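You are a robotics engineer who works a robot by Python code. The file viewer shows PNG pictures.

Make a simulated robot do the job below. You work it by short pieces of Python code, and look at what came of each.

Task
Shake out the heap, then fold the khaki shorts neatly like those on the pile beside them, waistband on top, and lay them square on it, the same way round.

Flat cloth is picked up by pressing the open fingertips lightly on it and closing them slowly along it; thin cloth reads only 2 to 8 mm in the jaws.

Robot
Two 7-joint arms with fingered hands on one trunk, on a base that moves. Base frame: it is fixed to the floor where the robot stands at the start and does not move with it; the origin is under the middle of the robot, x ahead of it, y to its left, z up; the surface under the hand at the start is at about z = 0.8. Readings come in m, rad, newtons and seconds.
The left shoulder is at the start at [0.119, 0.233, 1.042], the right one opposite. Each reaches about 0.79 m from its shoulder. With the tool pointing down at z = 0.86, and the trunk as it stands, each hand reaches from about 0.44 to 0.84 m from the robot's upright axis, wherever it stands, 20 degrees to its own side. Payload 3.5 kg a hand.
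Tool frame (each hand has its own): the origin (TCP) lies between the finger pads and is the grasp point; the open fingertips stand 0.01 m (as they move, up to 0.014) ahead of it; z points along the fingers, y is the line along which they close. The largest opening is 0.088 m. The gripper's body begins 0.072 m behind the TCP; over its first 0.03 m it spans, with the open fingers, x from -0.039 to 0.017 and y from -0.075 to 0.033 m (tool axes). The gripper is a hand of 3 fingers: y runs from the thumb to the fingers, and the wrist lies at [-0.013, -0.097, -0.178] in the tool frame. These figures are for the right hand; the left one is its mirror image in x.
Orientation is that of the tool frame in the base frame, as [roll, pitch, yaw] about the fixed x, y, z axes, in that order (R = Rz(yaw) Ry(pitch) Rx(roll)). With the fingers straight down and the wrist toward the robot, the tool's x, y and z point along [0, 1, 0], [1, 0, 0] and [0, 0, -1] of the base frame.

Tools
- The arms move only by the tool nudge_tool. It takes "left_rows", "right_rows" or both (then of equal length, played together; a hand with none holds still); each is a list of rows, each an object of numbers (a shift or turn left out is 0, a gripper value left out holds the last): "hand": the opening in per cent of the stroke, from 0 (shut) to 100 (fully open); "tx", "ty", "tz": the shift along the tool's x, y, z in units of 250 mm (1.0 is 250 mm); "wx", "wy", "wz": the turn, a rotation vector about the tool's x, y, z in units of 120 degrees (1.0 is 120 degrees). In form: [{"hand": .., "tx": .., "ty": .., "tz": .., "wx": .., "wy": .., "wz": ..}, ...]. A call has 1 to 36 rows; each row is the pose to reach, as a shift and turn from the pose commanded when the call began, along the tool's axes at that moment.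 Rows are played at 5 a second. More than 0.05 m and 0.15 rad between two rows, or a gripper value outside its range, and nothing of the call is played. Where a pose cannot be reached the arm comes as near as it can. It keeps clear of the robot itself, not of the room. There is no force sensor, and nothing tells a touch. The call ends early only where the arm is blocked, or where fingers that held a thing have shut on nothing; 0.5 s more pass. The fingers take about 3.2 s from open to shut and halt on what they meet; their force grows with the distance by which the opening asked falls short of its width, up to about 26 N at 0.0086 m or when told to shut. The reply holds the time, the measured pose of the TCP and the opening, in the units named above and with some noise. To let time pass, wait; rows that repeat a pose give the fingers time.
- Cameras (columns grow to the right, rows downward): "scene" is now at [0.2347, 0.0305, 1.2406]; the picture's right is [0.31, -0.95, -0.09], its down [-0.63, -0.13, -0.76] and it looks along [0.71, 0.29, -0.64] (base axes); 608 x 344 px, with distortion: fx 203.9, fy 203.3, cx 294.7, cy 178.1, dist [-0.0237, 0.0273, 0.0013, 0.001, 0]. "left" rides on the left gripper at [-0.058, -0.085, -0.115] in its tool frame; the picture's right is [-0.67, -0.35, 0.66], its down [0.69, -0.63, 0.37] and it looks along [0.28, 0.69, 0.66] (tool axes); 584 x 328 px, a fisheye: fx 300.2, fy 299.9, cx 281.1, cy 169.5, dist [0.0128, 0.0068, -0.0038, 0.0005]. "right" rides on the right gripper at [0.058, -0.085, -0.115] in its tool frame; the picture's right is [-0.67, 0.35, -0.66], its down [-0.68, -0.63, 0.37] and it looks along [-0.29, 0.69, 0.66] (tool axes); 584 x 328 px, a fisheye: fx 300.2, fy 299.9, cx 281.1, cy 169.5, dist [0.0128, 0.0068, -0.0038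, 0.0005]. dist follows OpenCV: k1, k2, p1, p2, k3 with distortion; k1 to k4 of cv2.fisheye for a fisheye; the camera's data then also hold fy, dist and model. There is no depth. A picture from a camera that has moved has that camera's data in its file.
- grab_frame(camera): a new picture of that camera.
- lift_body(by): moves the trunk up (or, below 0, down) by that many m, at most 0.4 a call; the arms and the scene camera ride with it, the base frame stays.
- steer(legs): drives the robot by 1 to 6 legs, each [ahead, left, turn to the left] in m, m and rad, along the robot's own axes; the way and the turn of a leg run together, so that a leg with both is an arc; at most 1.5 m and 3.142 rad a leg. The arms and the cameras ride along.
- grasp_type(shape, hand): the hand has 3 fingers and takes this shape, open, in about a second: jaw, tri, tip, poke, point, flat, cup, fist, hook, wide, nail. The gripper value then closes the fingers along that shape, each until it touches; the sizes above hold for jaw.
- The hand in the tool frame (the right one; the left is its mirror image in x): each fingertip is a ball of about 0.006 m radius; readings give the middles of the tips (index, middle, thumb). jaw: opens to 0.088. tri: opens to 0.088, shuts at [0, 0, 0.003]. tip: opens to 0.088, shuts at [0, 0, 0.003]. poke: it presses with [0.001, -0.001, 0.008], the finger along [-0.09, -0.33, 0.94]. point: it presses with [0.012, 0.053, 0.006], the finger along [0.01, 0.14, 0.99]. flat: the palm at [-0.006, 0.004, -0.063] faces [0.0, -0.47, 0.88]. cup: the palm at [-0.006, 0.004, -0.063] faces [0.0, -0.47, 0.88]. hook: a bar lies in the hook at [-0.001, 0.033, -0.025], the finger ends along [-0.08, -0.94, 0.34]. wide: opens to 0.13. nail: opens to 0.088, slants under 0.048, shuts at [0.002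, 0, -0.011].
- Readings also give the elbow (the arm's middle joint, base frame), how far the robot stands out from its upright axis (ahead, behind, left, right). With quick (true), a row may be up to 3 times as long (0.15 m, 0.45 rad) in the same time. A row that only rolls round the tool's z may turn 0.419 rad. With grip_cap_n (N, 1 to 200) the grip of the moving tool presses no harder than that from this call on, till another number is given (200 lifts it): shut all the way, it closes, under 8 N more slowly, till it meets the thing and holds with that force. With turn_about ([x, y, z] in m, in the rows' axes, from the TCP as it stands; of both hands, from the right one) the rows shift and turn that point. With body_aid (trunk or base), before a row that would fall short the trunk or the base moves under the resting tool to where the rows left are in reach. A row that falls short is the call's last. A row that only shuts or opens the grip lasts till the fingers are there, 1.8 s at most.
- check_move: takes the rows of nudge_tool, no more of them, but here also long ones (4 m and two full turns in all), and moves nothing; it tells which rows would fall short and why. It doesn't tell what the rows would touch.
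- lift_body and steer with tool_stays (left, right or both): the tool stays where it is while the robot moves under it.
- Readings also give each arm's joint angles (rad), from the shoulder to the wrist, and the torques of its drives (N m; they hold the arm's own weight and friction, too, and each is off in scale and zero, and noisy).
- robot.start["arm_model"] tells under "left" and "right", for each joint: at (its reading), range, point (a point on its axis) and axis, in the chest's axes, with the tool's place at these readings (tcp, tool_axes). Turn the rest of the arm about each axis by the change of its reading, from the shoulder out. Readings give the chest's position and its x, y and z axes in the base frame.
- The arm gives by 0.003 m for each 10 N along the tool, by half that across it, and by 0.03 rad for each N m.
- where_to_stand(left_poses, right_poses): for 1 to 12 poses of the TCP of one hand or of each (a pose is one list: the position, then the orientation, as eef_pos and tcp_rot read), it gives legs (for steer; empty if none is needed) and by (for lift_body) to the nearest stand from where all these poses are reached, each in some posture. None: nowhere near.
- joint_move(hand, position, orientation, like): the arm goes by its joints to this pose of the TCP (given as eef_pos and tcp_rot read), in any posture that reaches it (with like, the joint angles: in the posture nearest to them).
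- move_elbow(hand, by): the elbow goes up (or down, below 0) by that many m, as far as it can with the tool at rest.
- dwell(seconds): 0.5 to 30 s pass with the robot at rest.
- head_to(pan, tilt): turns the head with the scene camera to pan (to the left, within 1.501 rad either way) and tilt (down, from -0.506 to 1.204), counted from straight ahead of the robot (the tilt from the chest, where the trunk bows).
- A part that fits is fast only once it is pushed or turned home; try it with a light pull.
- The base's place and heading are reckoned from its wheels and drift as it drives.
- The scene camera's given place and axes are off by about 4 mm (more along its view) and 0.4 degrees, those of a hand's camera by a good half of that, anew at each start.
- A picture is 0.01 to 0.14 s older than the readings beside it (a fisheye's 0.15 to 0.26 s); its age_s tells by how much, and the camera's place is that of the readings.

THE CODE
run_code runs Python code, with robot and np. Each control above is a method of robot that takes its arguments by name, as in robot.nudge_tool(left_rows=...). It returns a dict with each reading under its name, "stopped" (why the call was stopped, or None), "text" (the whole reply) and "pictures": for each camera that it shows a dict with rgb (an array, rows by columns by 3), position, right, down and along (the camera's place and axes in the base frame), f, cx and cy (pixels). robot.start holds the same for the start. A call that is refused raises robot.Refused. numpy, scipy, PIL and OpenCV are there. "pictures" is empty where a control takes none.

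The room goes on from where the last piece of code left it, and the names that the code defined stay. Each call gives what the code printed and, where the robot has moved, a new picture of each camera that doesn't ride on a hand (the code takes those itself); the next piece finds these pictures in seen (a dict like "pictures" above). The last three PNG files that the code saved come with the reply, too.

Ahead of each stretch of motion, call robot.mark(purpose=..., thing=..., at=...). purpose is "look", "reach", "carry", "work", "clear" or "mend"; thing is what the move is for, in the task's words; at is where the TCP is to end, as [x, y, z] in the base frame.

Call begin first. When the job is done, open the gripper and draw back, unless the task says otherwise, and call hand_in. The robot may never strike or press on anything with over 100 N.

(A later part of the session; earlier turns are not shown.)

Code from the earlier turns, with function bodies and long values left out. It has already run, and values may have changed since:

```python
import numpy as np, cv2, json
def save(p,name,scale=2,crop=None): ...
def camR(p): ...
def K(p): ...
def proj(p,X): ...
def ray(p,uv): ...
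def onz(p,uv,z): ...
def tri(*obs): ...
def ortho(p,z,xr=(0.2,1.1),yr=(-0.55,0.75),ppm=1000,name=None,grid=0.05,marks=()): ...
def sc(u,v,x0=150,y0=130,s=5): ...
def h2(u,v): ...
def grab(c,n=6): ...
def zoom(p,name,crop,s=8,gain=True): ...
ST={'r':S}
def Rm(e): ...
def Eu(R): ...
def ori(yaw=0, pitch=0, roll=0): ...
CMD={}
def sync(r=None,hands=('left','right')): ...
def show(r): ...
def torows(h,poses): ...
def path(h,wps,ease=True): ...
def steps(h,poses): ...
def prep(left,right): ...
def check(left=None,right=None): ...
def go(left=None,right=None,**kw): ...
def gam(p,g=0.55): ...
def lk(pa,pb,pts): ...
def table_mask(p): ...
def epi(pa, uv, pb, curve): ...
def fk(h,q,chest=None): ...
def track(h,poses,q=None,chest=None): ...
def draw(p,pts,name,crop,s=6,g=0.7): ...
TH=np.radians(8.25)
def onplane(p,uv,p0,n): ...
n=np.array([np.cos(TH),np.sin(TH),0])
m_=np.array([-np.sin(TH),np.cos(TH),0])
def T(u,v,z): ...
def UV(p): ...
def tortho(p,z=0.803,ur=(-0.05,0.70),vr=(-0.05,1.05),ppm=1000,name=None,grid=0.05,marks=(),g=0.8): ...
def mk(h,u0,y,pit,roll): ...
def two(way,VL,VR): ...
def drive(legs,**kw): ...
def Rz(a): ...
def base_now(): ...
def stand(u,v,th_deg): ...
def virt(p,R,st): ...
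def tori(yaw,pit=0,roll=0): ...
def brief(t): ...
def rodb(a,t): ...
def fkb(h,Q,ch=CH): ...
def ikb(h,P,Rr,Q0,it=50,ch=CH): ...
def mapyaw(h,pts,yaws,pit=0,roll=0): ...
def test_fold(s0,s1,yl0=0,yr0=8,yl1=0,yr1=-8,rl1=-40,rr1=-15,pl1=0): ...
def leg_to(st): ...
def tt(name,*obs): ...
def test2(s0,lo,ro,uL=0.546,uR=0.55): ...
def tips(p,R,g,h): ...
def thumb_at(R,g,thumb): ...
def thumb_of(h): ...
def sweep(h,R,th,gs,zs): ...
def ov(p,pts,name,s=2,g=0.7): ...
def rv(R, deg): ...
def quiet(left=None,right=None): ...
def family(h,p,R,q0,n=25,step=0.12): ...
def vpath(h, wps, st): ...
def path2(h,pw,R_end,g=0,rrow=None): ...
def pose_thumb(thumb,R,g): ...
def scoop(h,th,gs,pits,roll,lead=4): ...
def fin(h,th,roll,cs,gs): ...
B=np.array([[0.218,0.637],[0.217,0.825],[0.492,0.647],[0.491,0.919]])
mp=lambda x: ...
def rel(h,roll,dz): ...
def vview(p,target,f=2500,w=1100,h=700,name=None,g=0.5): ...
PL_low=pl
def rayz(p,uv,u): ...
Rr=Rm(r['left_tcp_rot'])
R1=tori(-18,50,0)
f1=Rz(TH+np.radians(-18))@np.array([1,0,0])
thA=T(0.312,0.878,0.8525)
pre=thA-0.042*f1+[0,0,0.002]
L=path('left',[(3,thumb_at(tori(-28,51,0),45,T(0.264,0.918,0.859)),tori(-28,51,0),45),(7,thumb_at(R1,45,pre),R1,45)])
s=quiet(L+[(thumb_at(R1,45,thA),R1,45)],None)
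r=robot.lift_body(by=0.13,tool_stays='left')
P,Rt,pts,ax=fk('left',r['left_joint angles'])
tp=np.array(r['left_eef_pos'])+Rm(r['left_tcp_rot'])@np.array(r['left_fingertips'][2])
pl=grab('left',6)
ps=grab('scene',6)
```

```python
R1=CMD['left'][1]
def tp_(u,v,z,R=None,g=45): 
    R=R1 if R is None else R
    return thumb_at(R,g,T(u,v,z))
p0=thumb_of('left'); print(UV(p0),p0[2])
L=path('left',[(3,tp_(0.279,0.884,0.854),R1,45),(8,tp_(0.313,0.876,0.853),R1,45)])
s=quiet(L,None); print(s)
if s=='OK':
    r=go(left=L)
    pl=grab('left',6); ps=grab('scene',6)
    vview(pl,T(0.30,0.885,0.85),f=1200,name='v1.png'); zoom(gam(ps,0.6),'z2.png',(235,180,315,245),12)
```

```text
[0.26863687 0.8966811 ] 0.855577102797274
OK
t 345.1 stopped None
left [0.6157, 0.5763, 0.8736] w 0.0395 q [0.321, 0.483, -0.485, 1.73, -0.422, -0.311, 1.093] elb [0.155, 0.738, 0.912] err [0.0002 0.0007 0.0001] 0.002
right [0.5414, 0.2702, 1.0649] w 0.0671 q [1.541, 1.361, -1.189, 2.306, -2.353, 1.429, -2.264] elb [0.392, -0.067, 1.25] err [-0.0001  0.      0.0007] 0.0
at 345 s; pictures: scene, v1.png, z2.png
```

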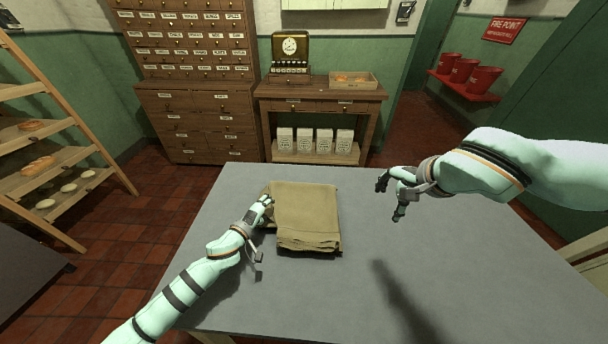

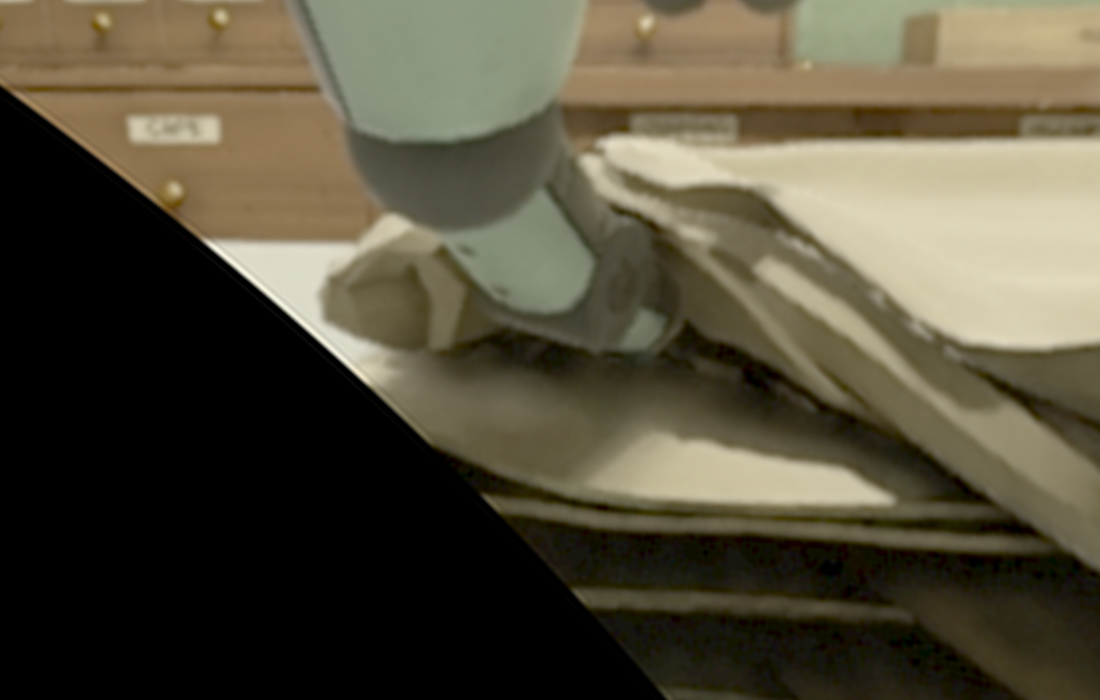

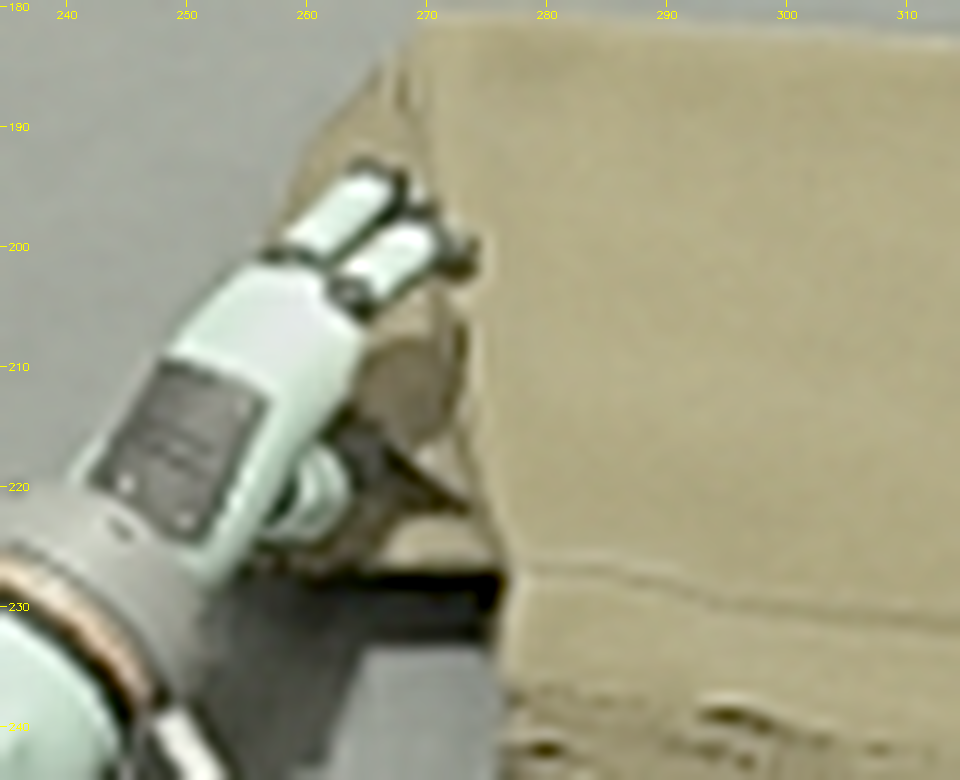

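```python
L=path('left',[(4,tp_(0.314,0.895,0.856),R1,45),(8,tp_(0.306,0.916,0.858),R1,45),(12,tp_(0.285,0.938,0.859),R1,45),(16,tp_(0.25,0.958,0.864),R1,45)])
s=quiet(L,None); print(s)
if s=='OK':
    r=go(left=L)
    pl=grab('left',8); ps=grab('scene',10)
    vview(pl,T(0.30,0.885,0.85),f=1400,name='v1.png'); zoom(gam(ps,0.7),'z2.png',(235,170,355,265),8)
```

```text
OK
t 348.7 stopped None
left [0.5413, 0.6492, 0.8851] w 0.0395 q [0.079, 0.698, -0.354, 1.953, -0.363, -0.215, 1.1] elb [0.074, 0.789, 0.935] err [-0.0001  0.0015  0.0006] 0.002
right [0.5412, 0.2706, 1.0651] w 0.0671 q [1.541, 1.361, -1.189, 2.304, -2.353, 1.428, -2.265] elb [0.392, -0.067, 1.25] err [-0.0003  0.0004  0.0009] 0.0
at 349 s; pictures: scene, v1.png, z2.png
```

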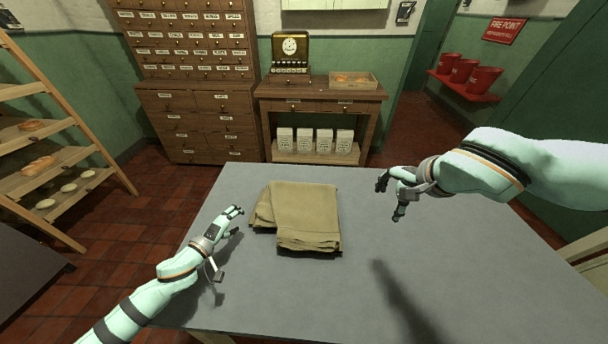

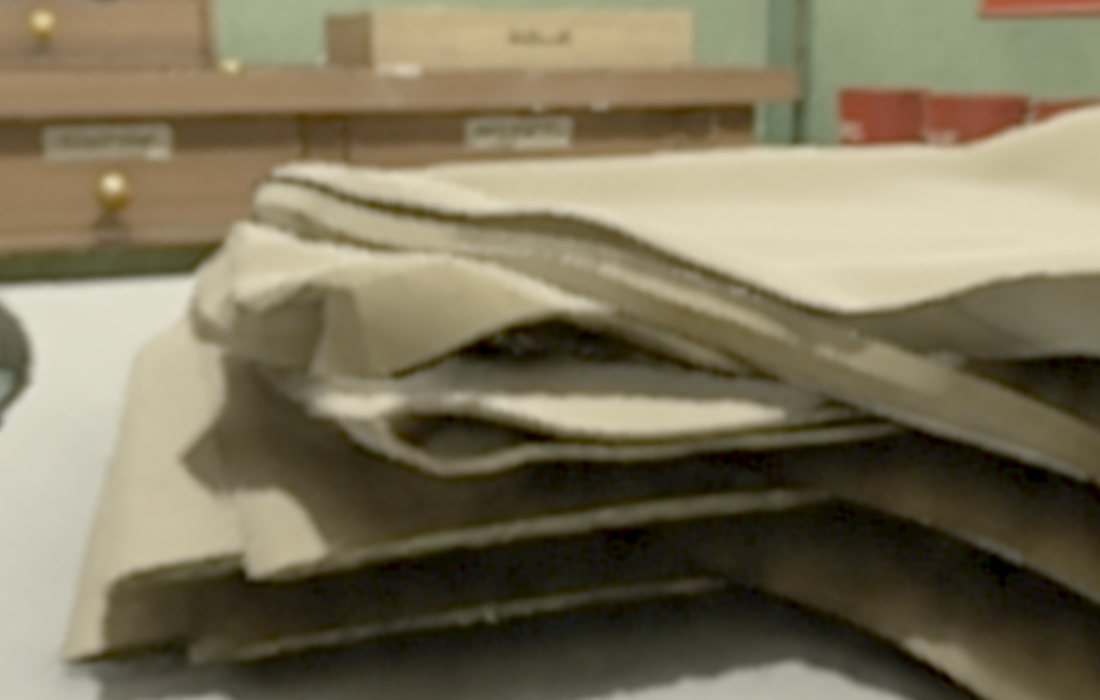

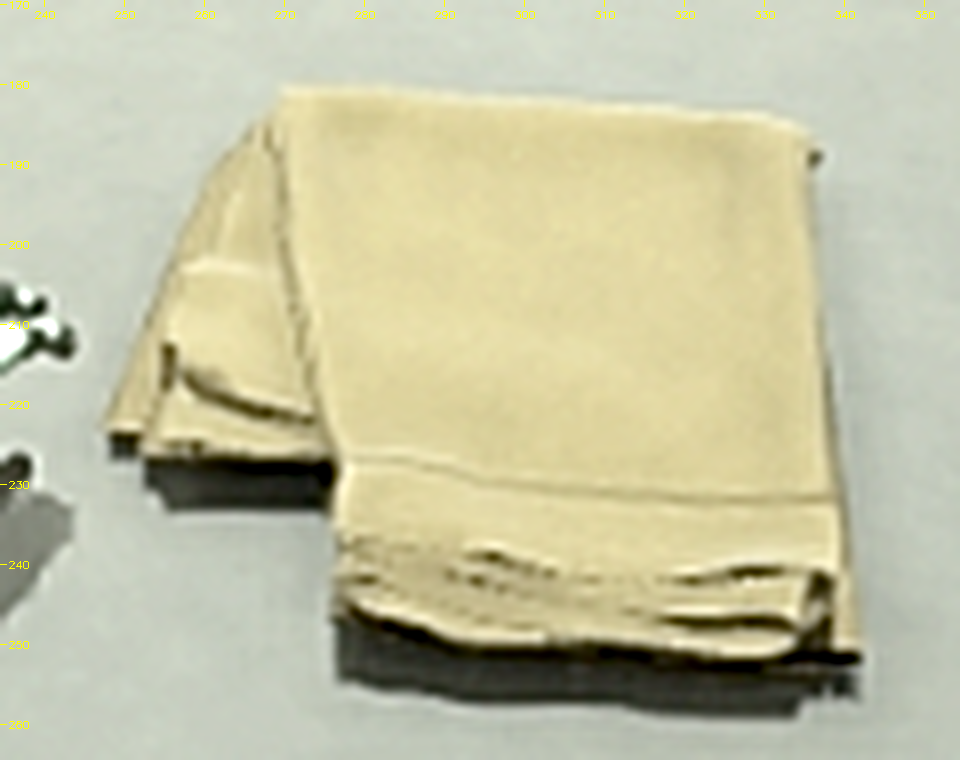

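```python
pr=grab('right',8)
save(gam(pr,0.8),'r.png',2)
def at_v(p,uv,v):
    c=np.array(p['position']); d=np.array(ray(p,np.array(uv,float))).reshape(-1)[-3:]; t=(v-UV(c)[1])/(d@m_); X=c+t*d; return UV(X).round(3),round(X[2],4)
print('far right peak',at_v(PL_low,h2(818,217),0.655),at_v(PL_low,h2(818,217),0.67))
print('waist R top',at_v(PL_low,h2(1042,27),0.65))
print('waist L top',at_v(PL_low,h2(912,192),0.833))
print('far left',at_v(PL_low,h2(590,478),0.903))
print('pile top pair NL corner',at_v(PL_low,h2(1047,288),0.825),'bottom pair',at_v(PL_low,h2(1050,368),0.83))
tortho(ps,z=0.845,ur=(0.1,0.6),vr=(0.55,1.05),ppm=1800,name='o1.png',marks=B,g=0.8)
vview(pl,T(0.30,0.80,0.84),f=800,name='v2.png')
```

```text
far right peak (array([0.454, 0.655]), np.float64(0.8773)) (array([0.439, 0.67 ]), np.float64(0.8776))
waist R top (array([0.24, 0.65]), np.float64(0.8629))
waist L top (array([0.237, 0.833]), np.float64(0.8674))
far left (array([0.446, 0.903]), np.float64(0.8635))
pile top pair NL corner (array([0.228, 0.825]), np.float64(0.8223)) bottom pair (array([0.241, 0.83 ]), np.float64(0.8018))
at 349 s; pictures: r.png, o1.png, v2.png
```

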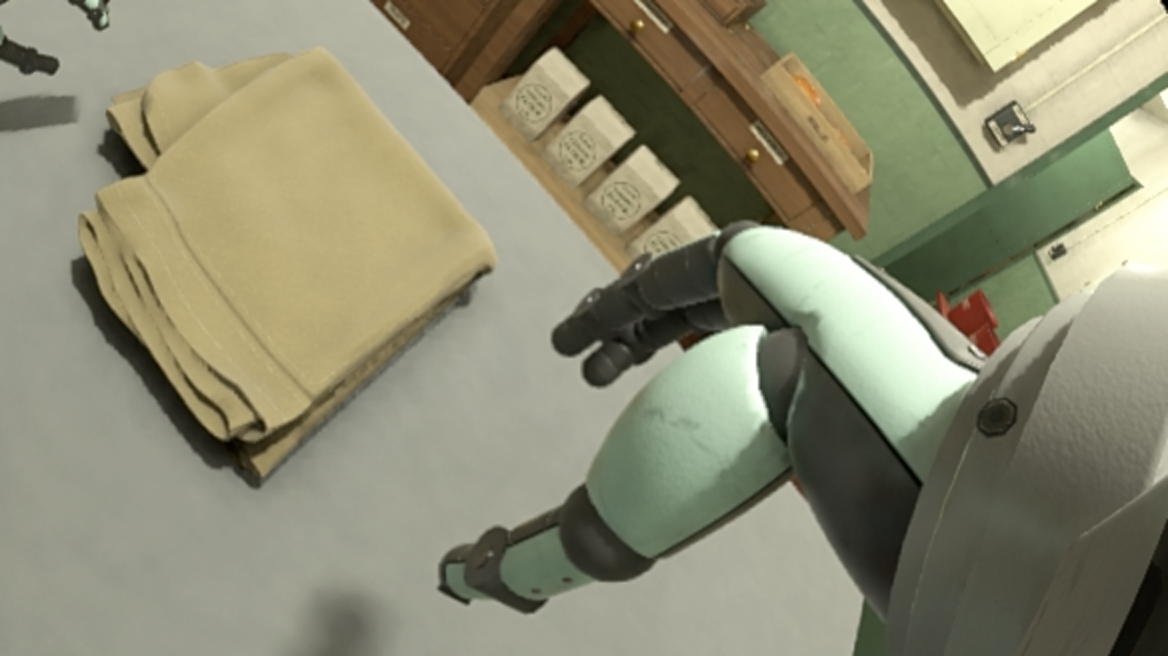

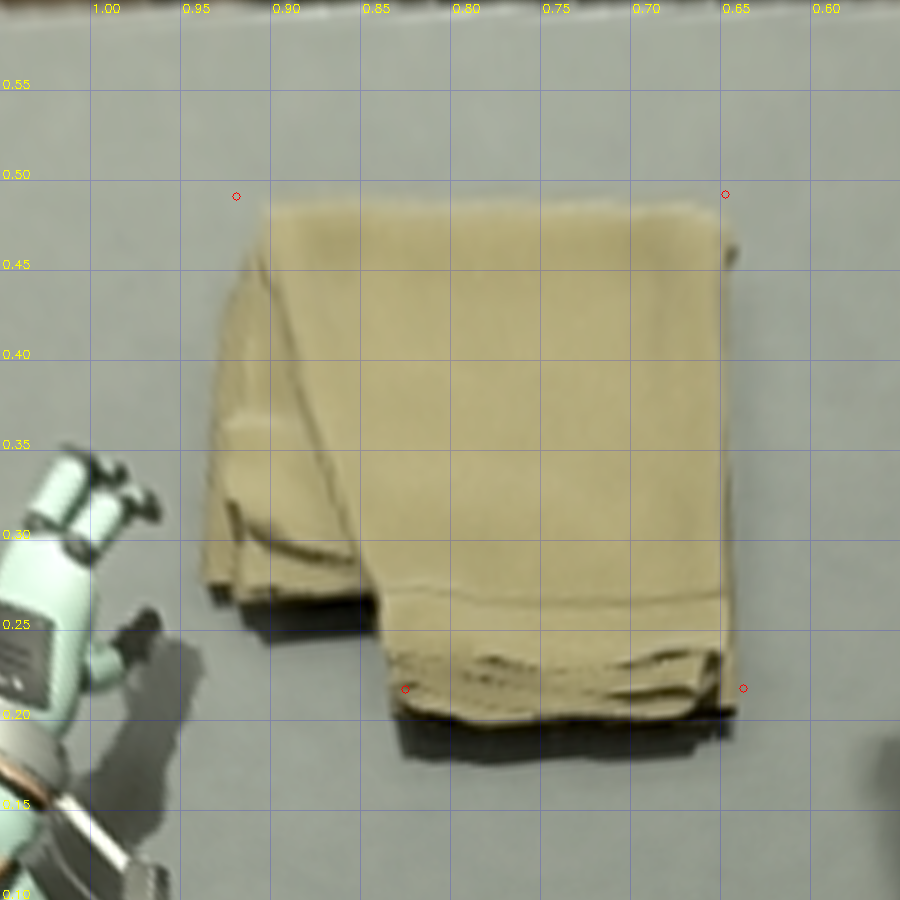

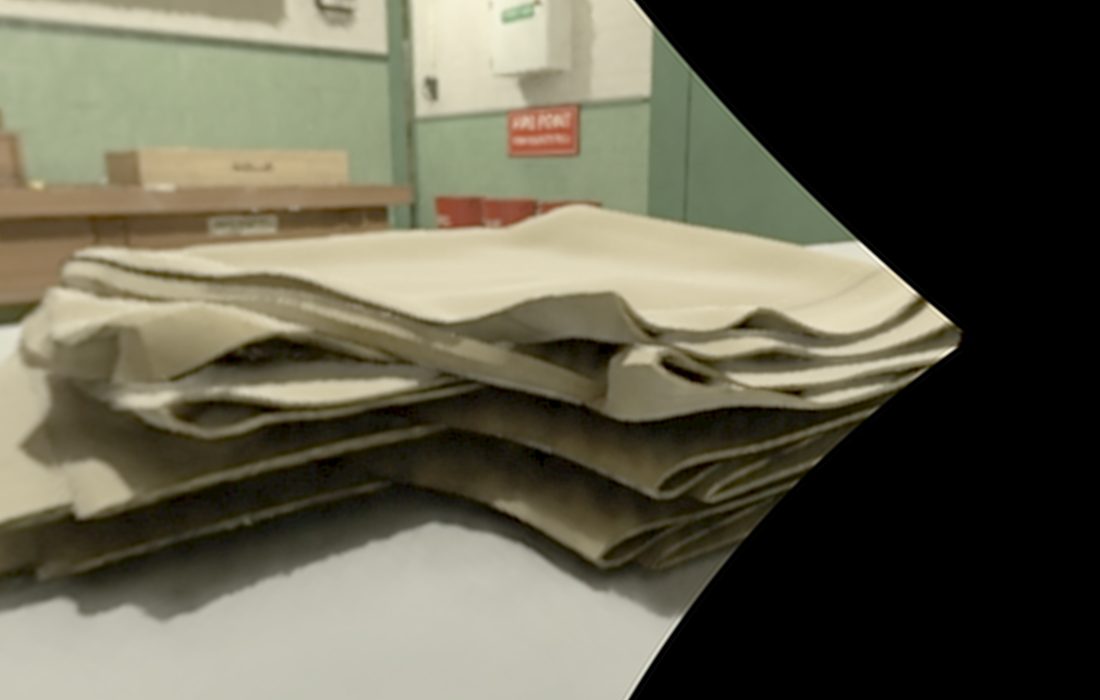

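```python
RP=tori(-5,12,0)
robot.mark(purpose='work',thing='pat the folded khaki shorts flat',at=[float(x) for x in T(0.468,0.666,0.853)])
R_=path('right',[(8,T(0.40,0.655,0.955),tori(-2,10,1),25),(13,T(0.458,0.668,0.895),RP,0),(18,T(0.468,0.666,0.853),RP,0),(20,T(0.469,0.666,0.853),RP,0),(26,T(0.45,0.655,0.925),RP,10)])
s=quiet(None,R_); print(s, steps('right',R_))
if s=='OK':
    r=go(right=R_)
    pl=grab('left',8); ps=grab('scene',8)
    vview(pl,T(0.30,0.80,0.84),f=800,name='v2.png'); zoom(gam(ps,0.7),'z2.png',(235,160,365,265),8)
```

```text
OK (np.float64(0.0366), 0.037)
t 354.2 stopped None
left [0.5414, 0.6496, 0.8848] w 0.0395 q [0.077, 0.7, -0.354, 1.958, -0.361, -0.218, 1.101] elb [0.074, 0.79, 0.934] err [0.     0.0019 0.0003] 0.002
right [0.767, 0.3804, 0.9262] w 0.0086 q [1.644, 0.574, -1.731, 1.203, -2.608, 1.045, -1.871] elb [0.481, 0.141, 1.19] err [-0.0004  0.0006  0.0012] 0.005
at 354 s; pictures: scene, v2.png, z2.png
```

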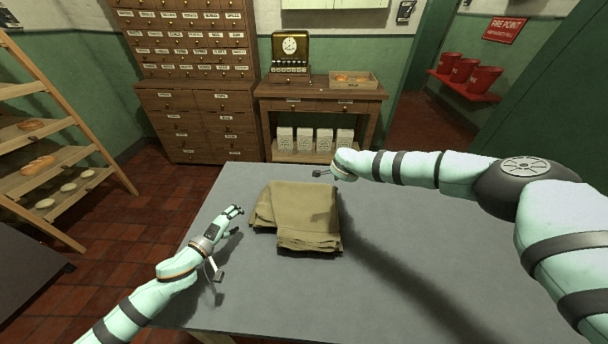

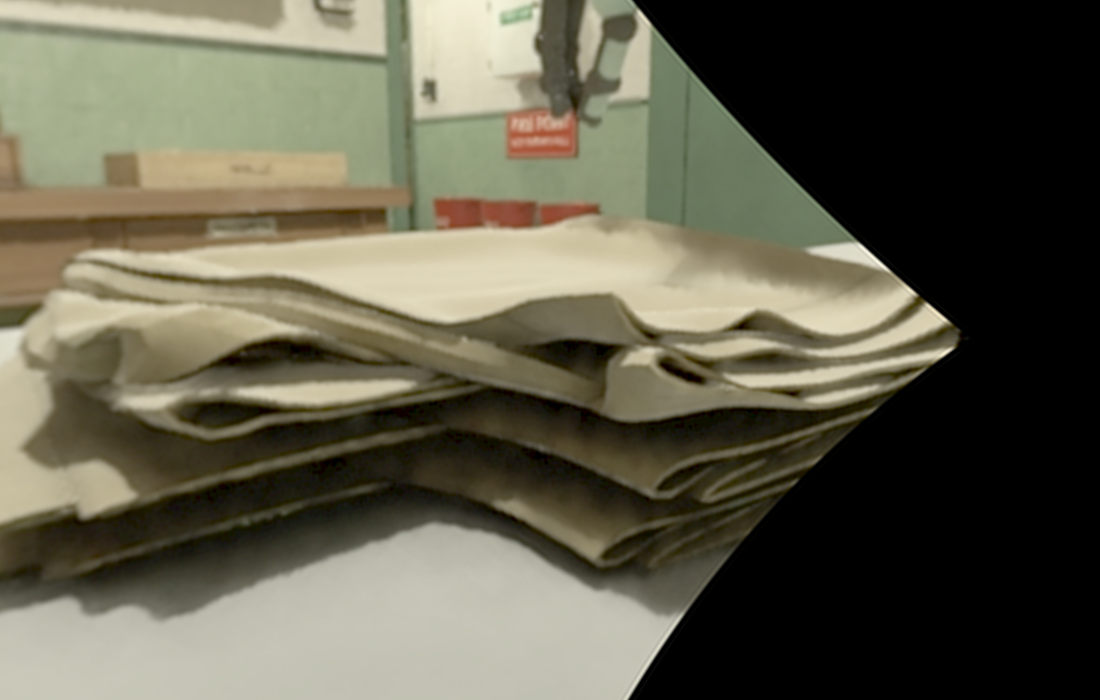

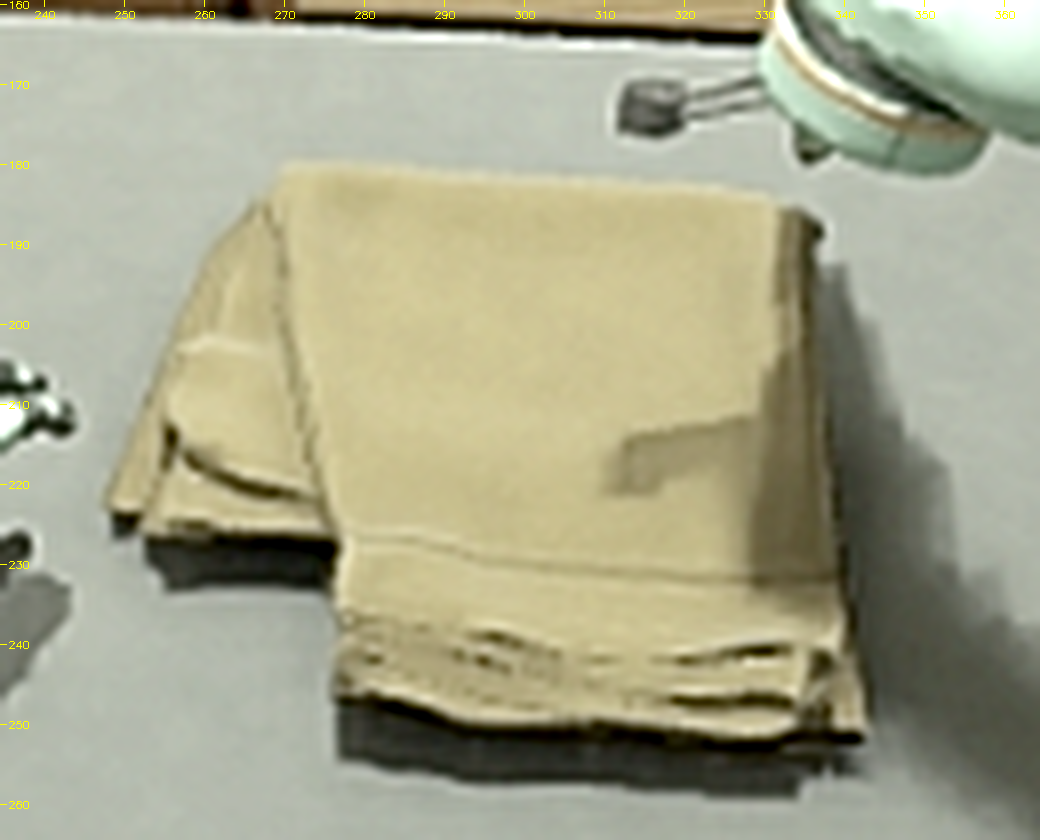

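```python
robot.mark(purpose='clear',thing='folded khaki shorts on the pile',at=[float(x) for x in T(0.25,1.01,1.03)])
L=path('left',[(5,T(0.258,0.975,0.95),CMD['left'][1],65),(13,T(0.25,1.01,1.03),tori(-18,38,0),100)])
R_=path('right',[(5,T(0.39,0.62,0.98),tori(-3,10,1),45),(13,T(0.26,0.53,1.04),tori(0,5,3),100)])
s=quiet(L,R_); print(s)
if s=='OK':
    r=go(left=L,right=R_)
    r=robot.dwell(seconds=1.5); ST['r']=r
    ps=grab('scene',10); pr=grab('right',6)
    save(gam(ps,0.85),'s.png',2); save(gam(pr,0.85),'r.png',2)
    tortho(ps,z=0.84,ur=(0.1,0.6),vr=(0.55,1.05),ppm=1800,name='o1.png',marks=B,g=0.8)
    print(r['left_gripper_width'],r['right_gripper_width'],r['left_elbow'],r['right_elbow'])
```

```text
OK
t 357.4 stopped None
left [0.5184, 0.704, 1.0298] w 0.0819 q [0.264, 1.436, -0.314, 2.293, 0.391, -0.628, 1.367] elb [0.094, 0.903, 1.129] err [-0.0001  0.0016 -0.0002] 0.004
right [0.5969, 0.2298, 1.0406] w 0.0811 q [1.873, 1.4, -1.742, 2.22, -2.47, 1.185, -1.965] elb [0.381, -0.062, 1.295] err [-0.0004  0.001   0.0006] 0.006
0.0819 0.0811 [0.094, 0.903, 1.129] [0.381, -0.061, 1.295]
at 368 s; pictures: scene, s.png, r.png, o1.png
```

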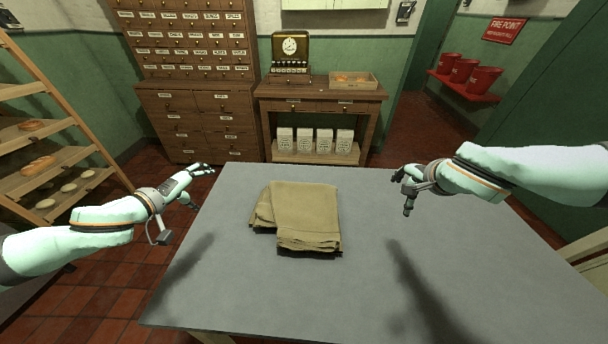

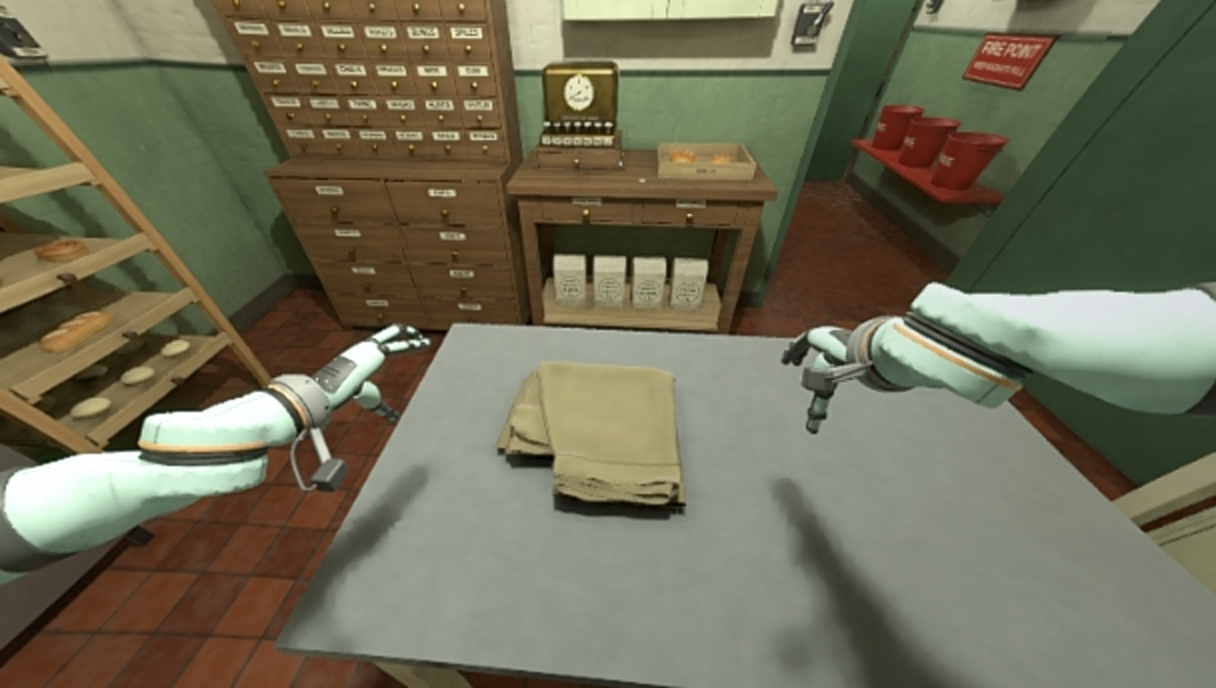

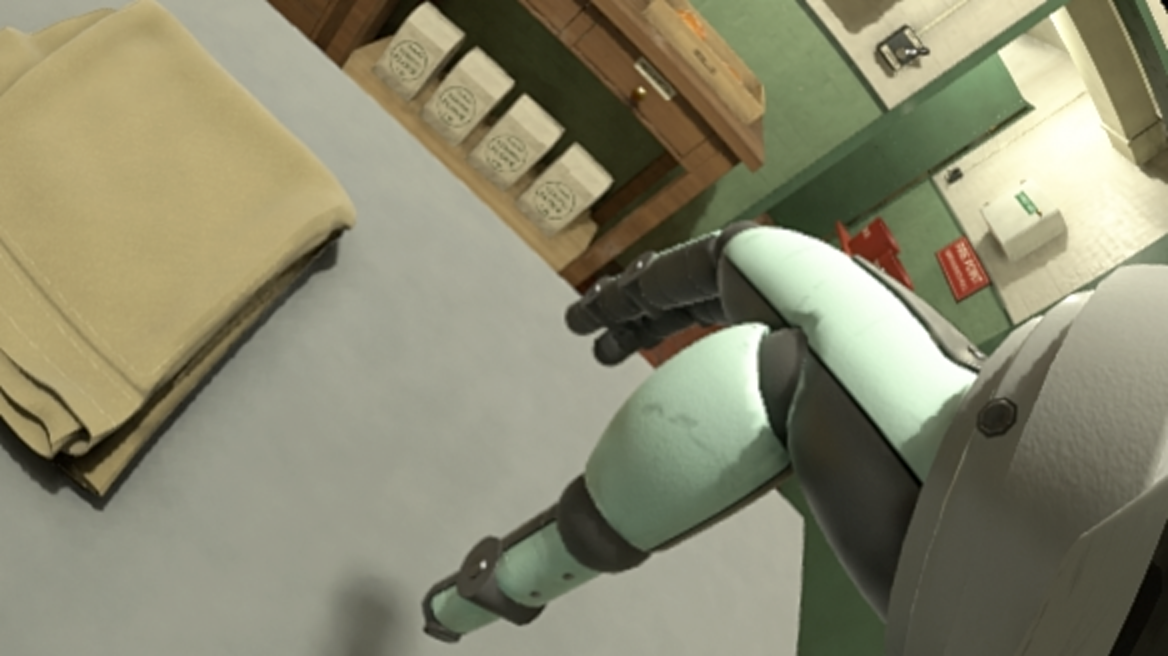

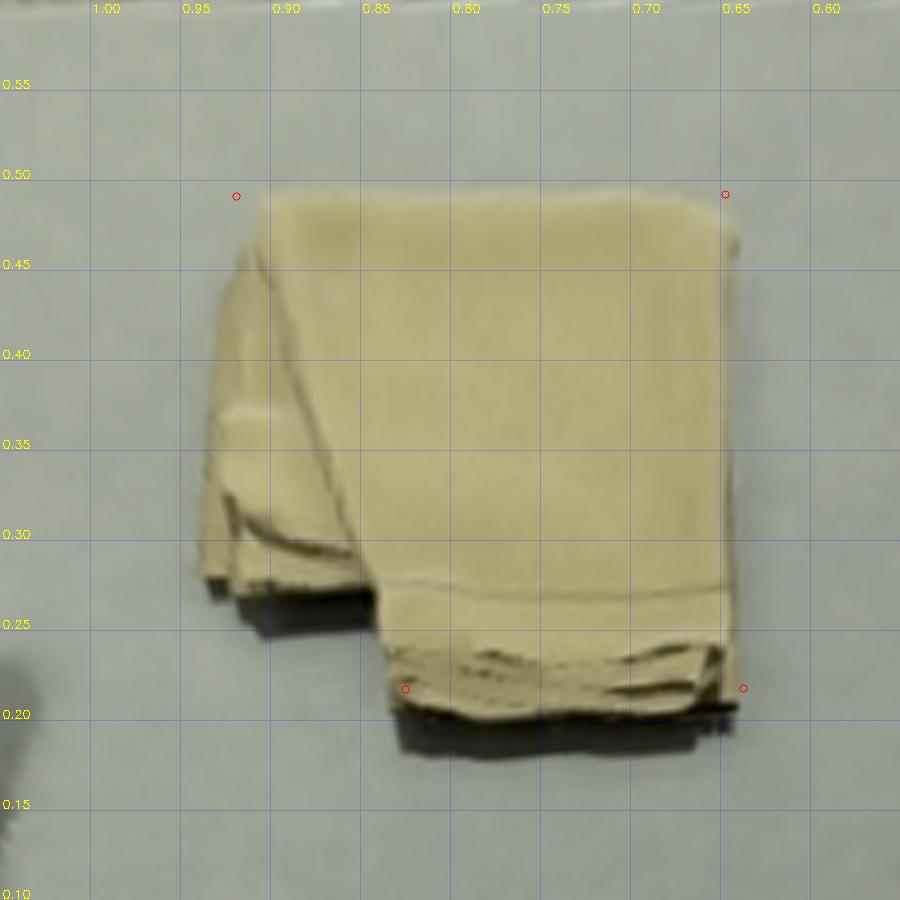

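Request:
hand_in()

```text
Handed in.
```

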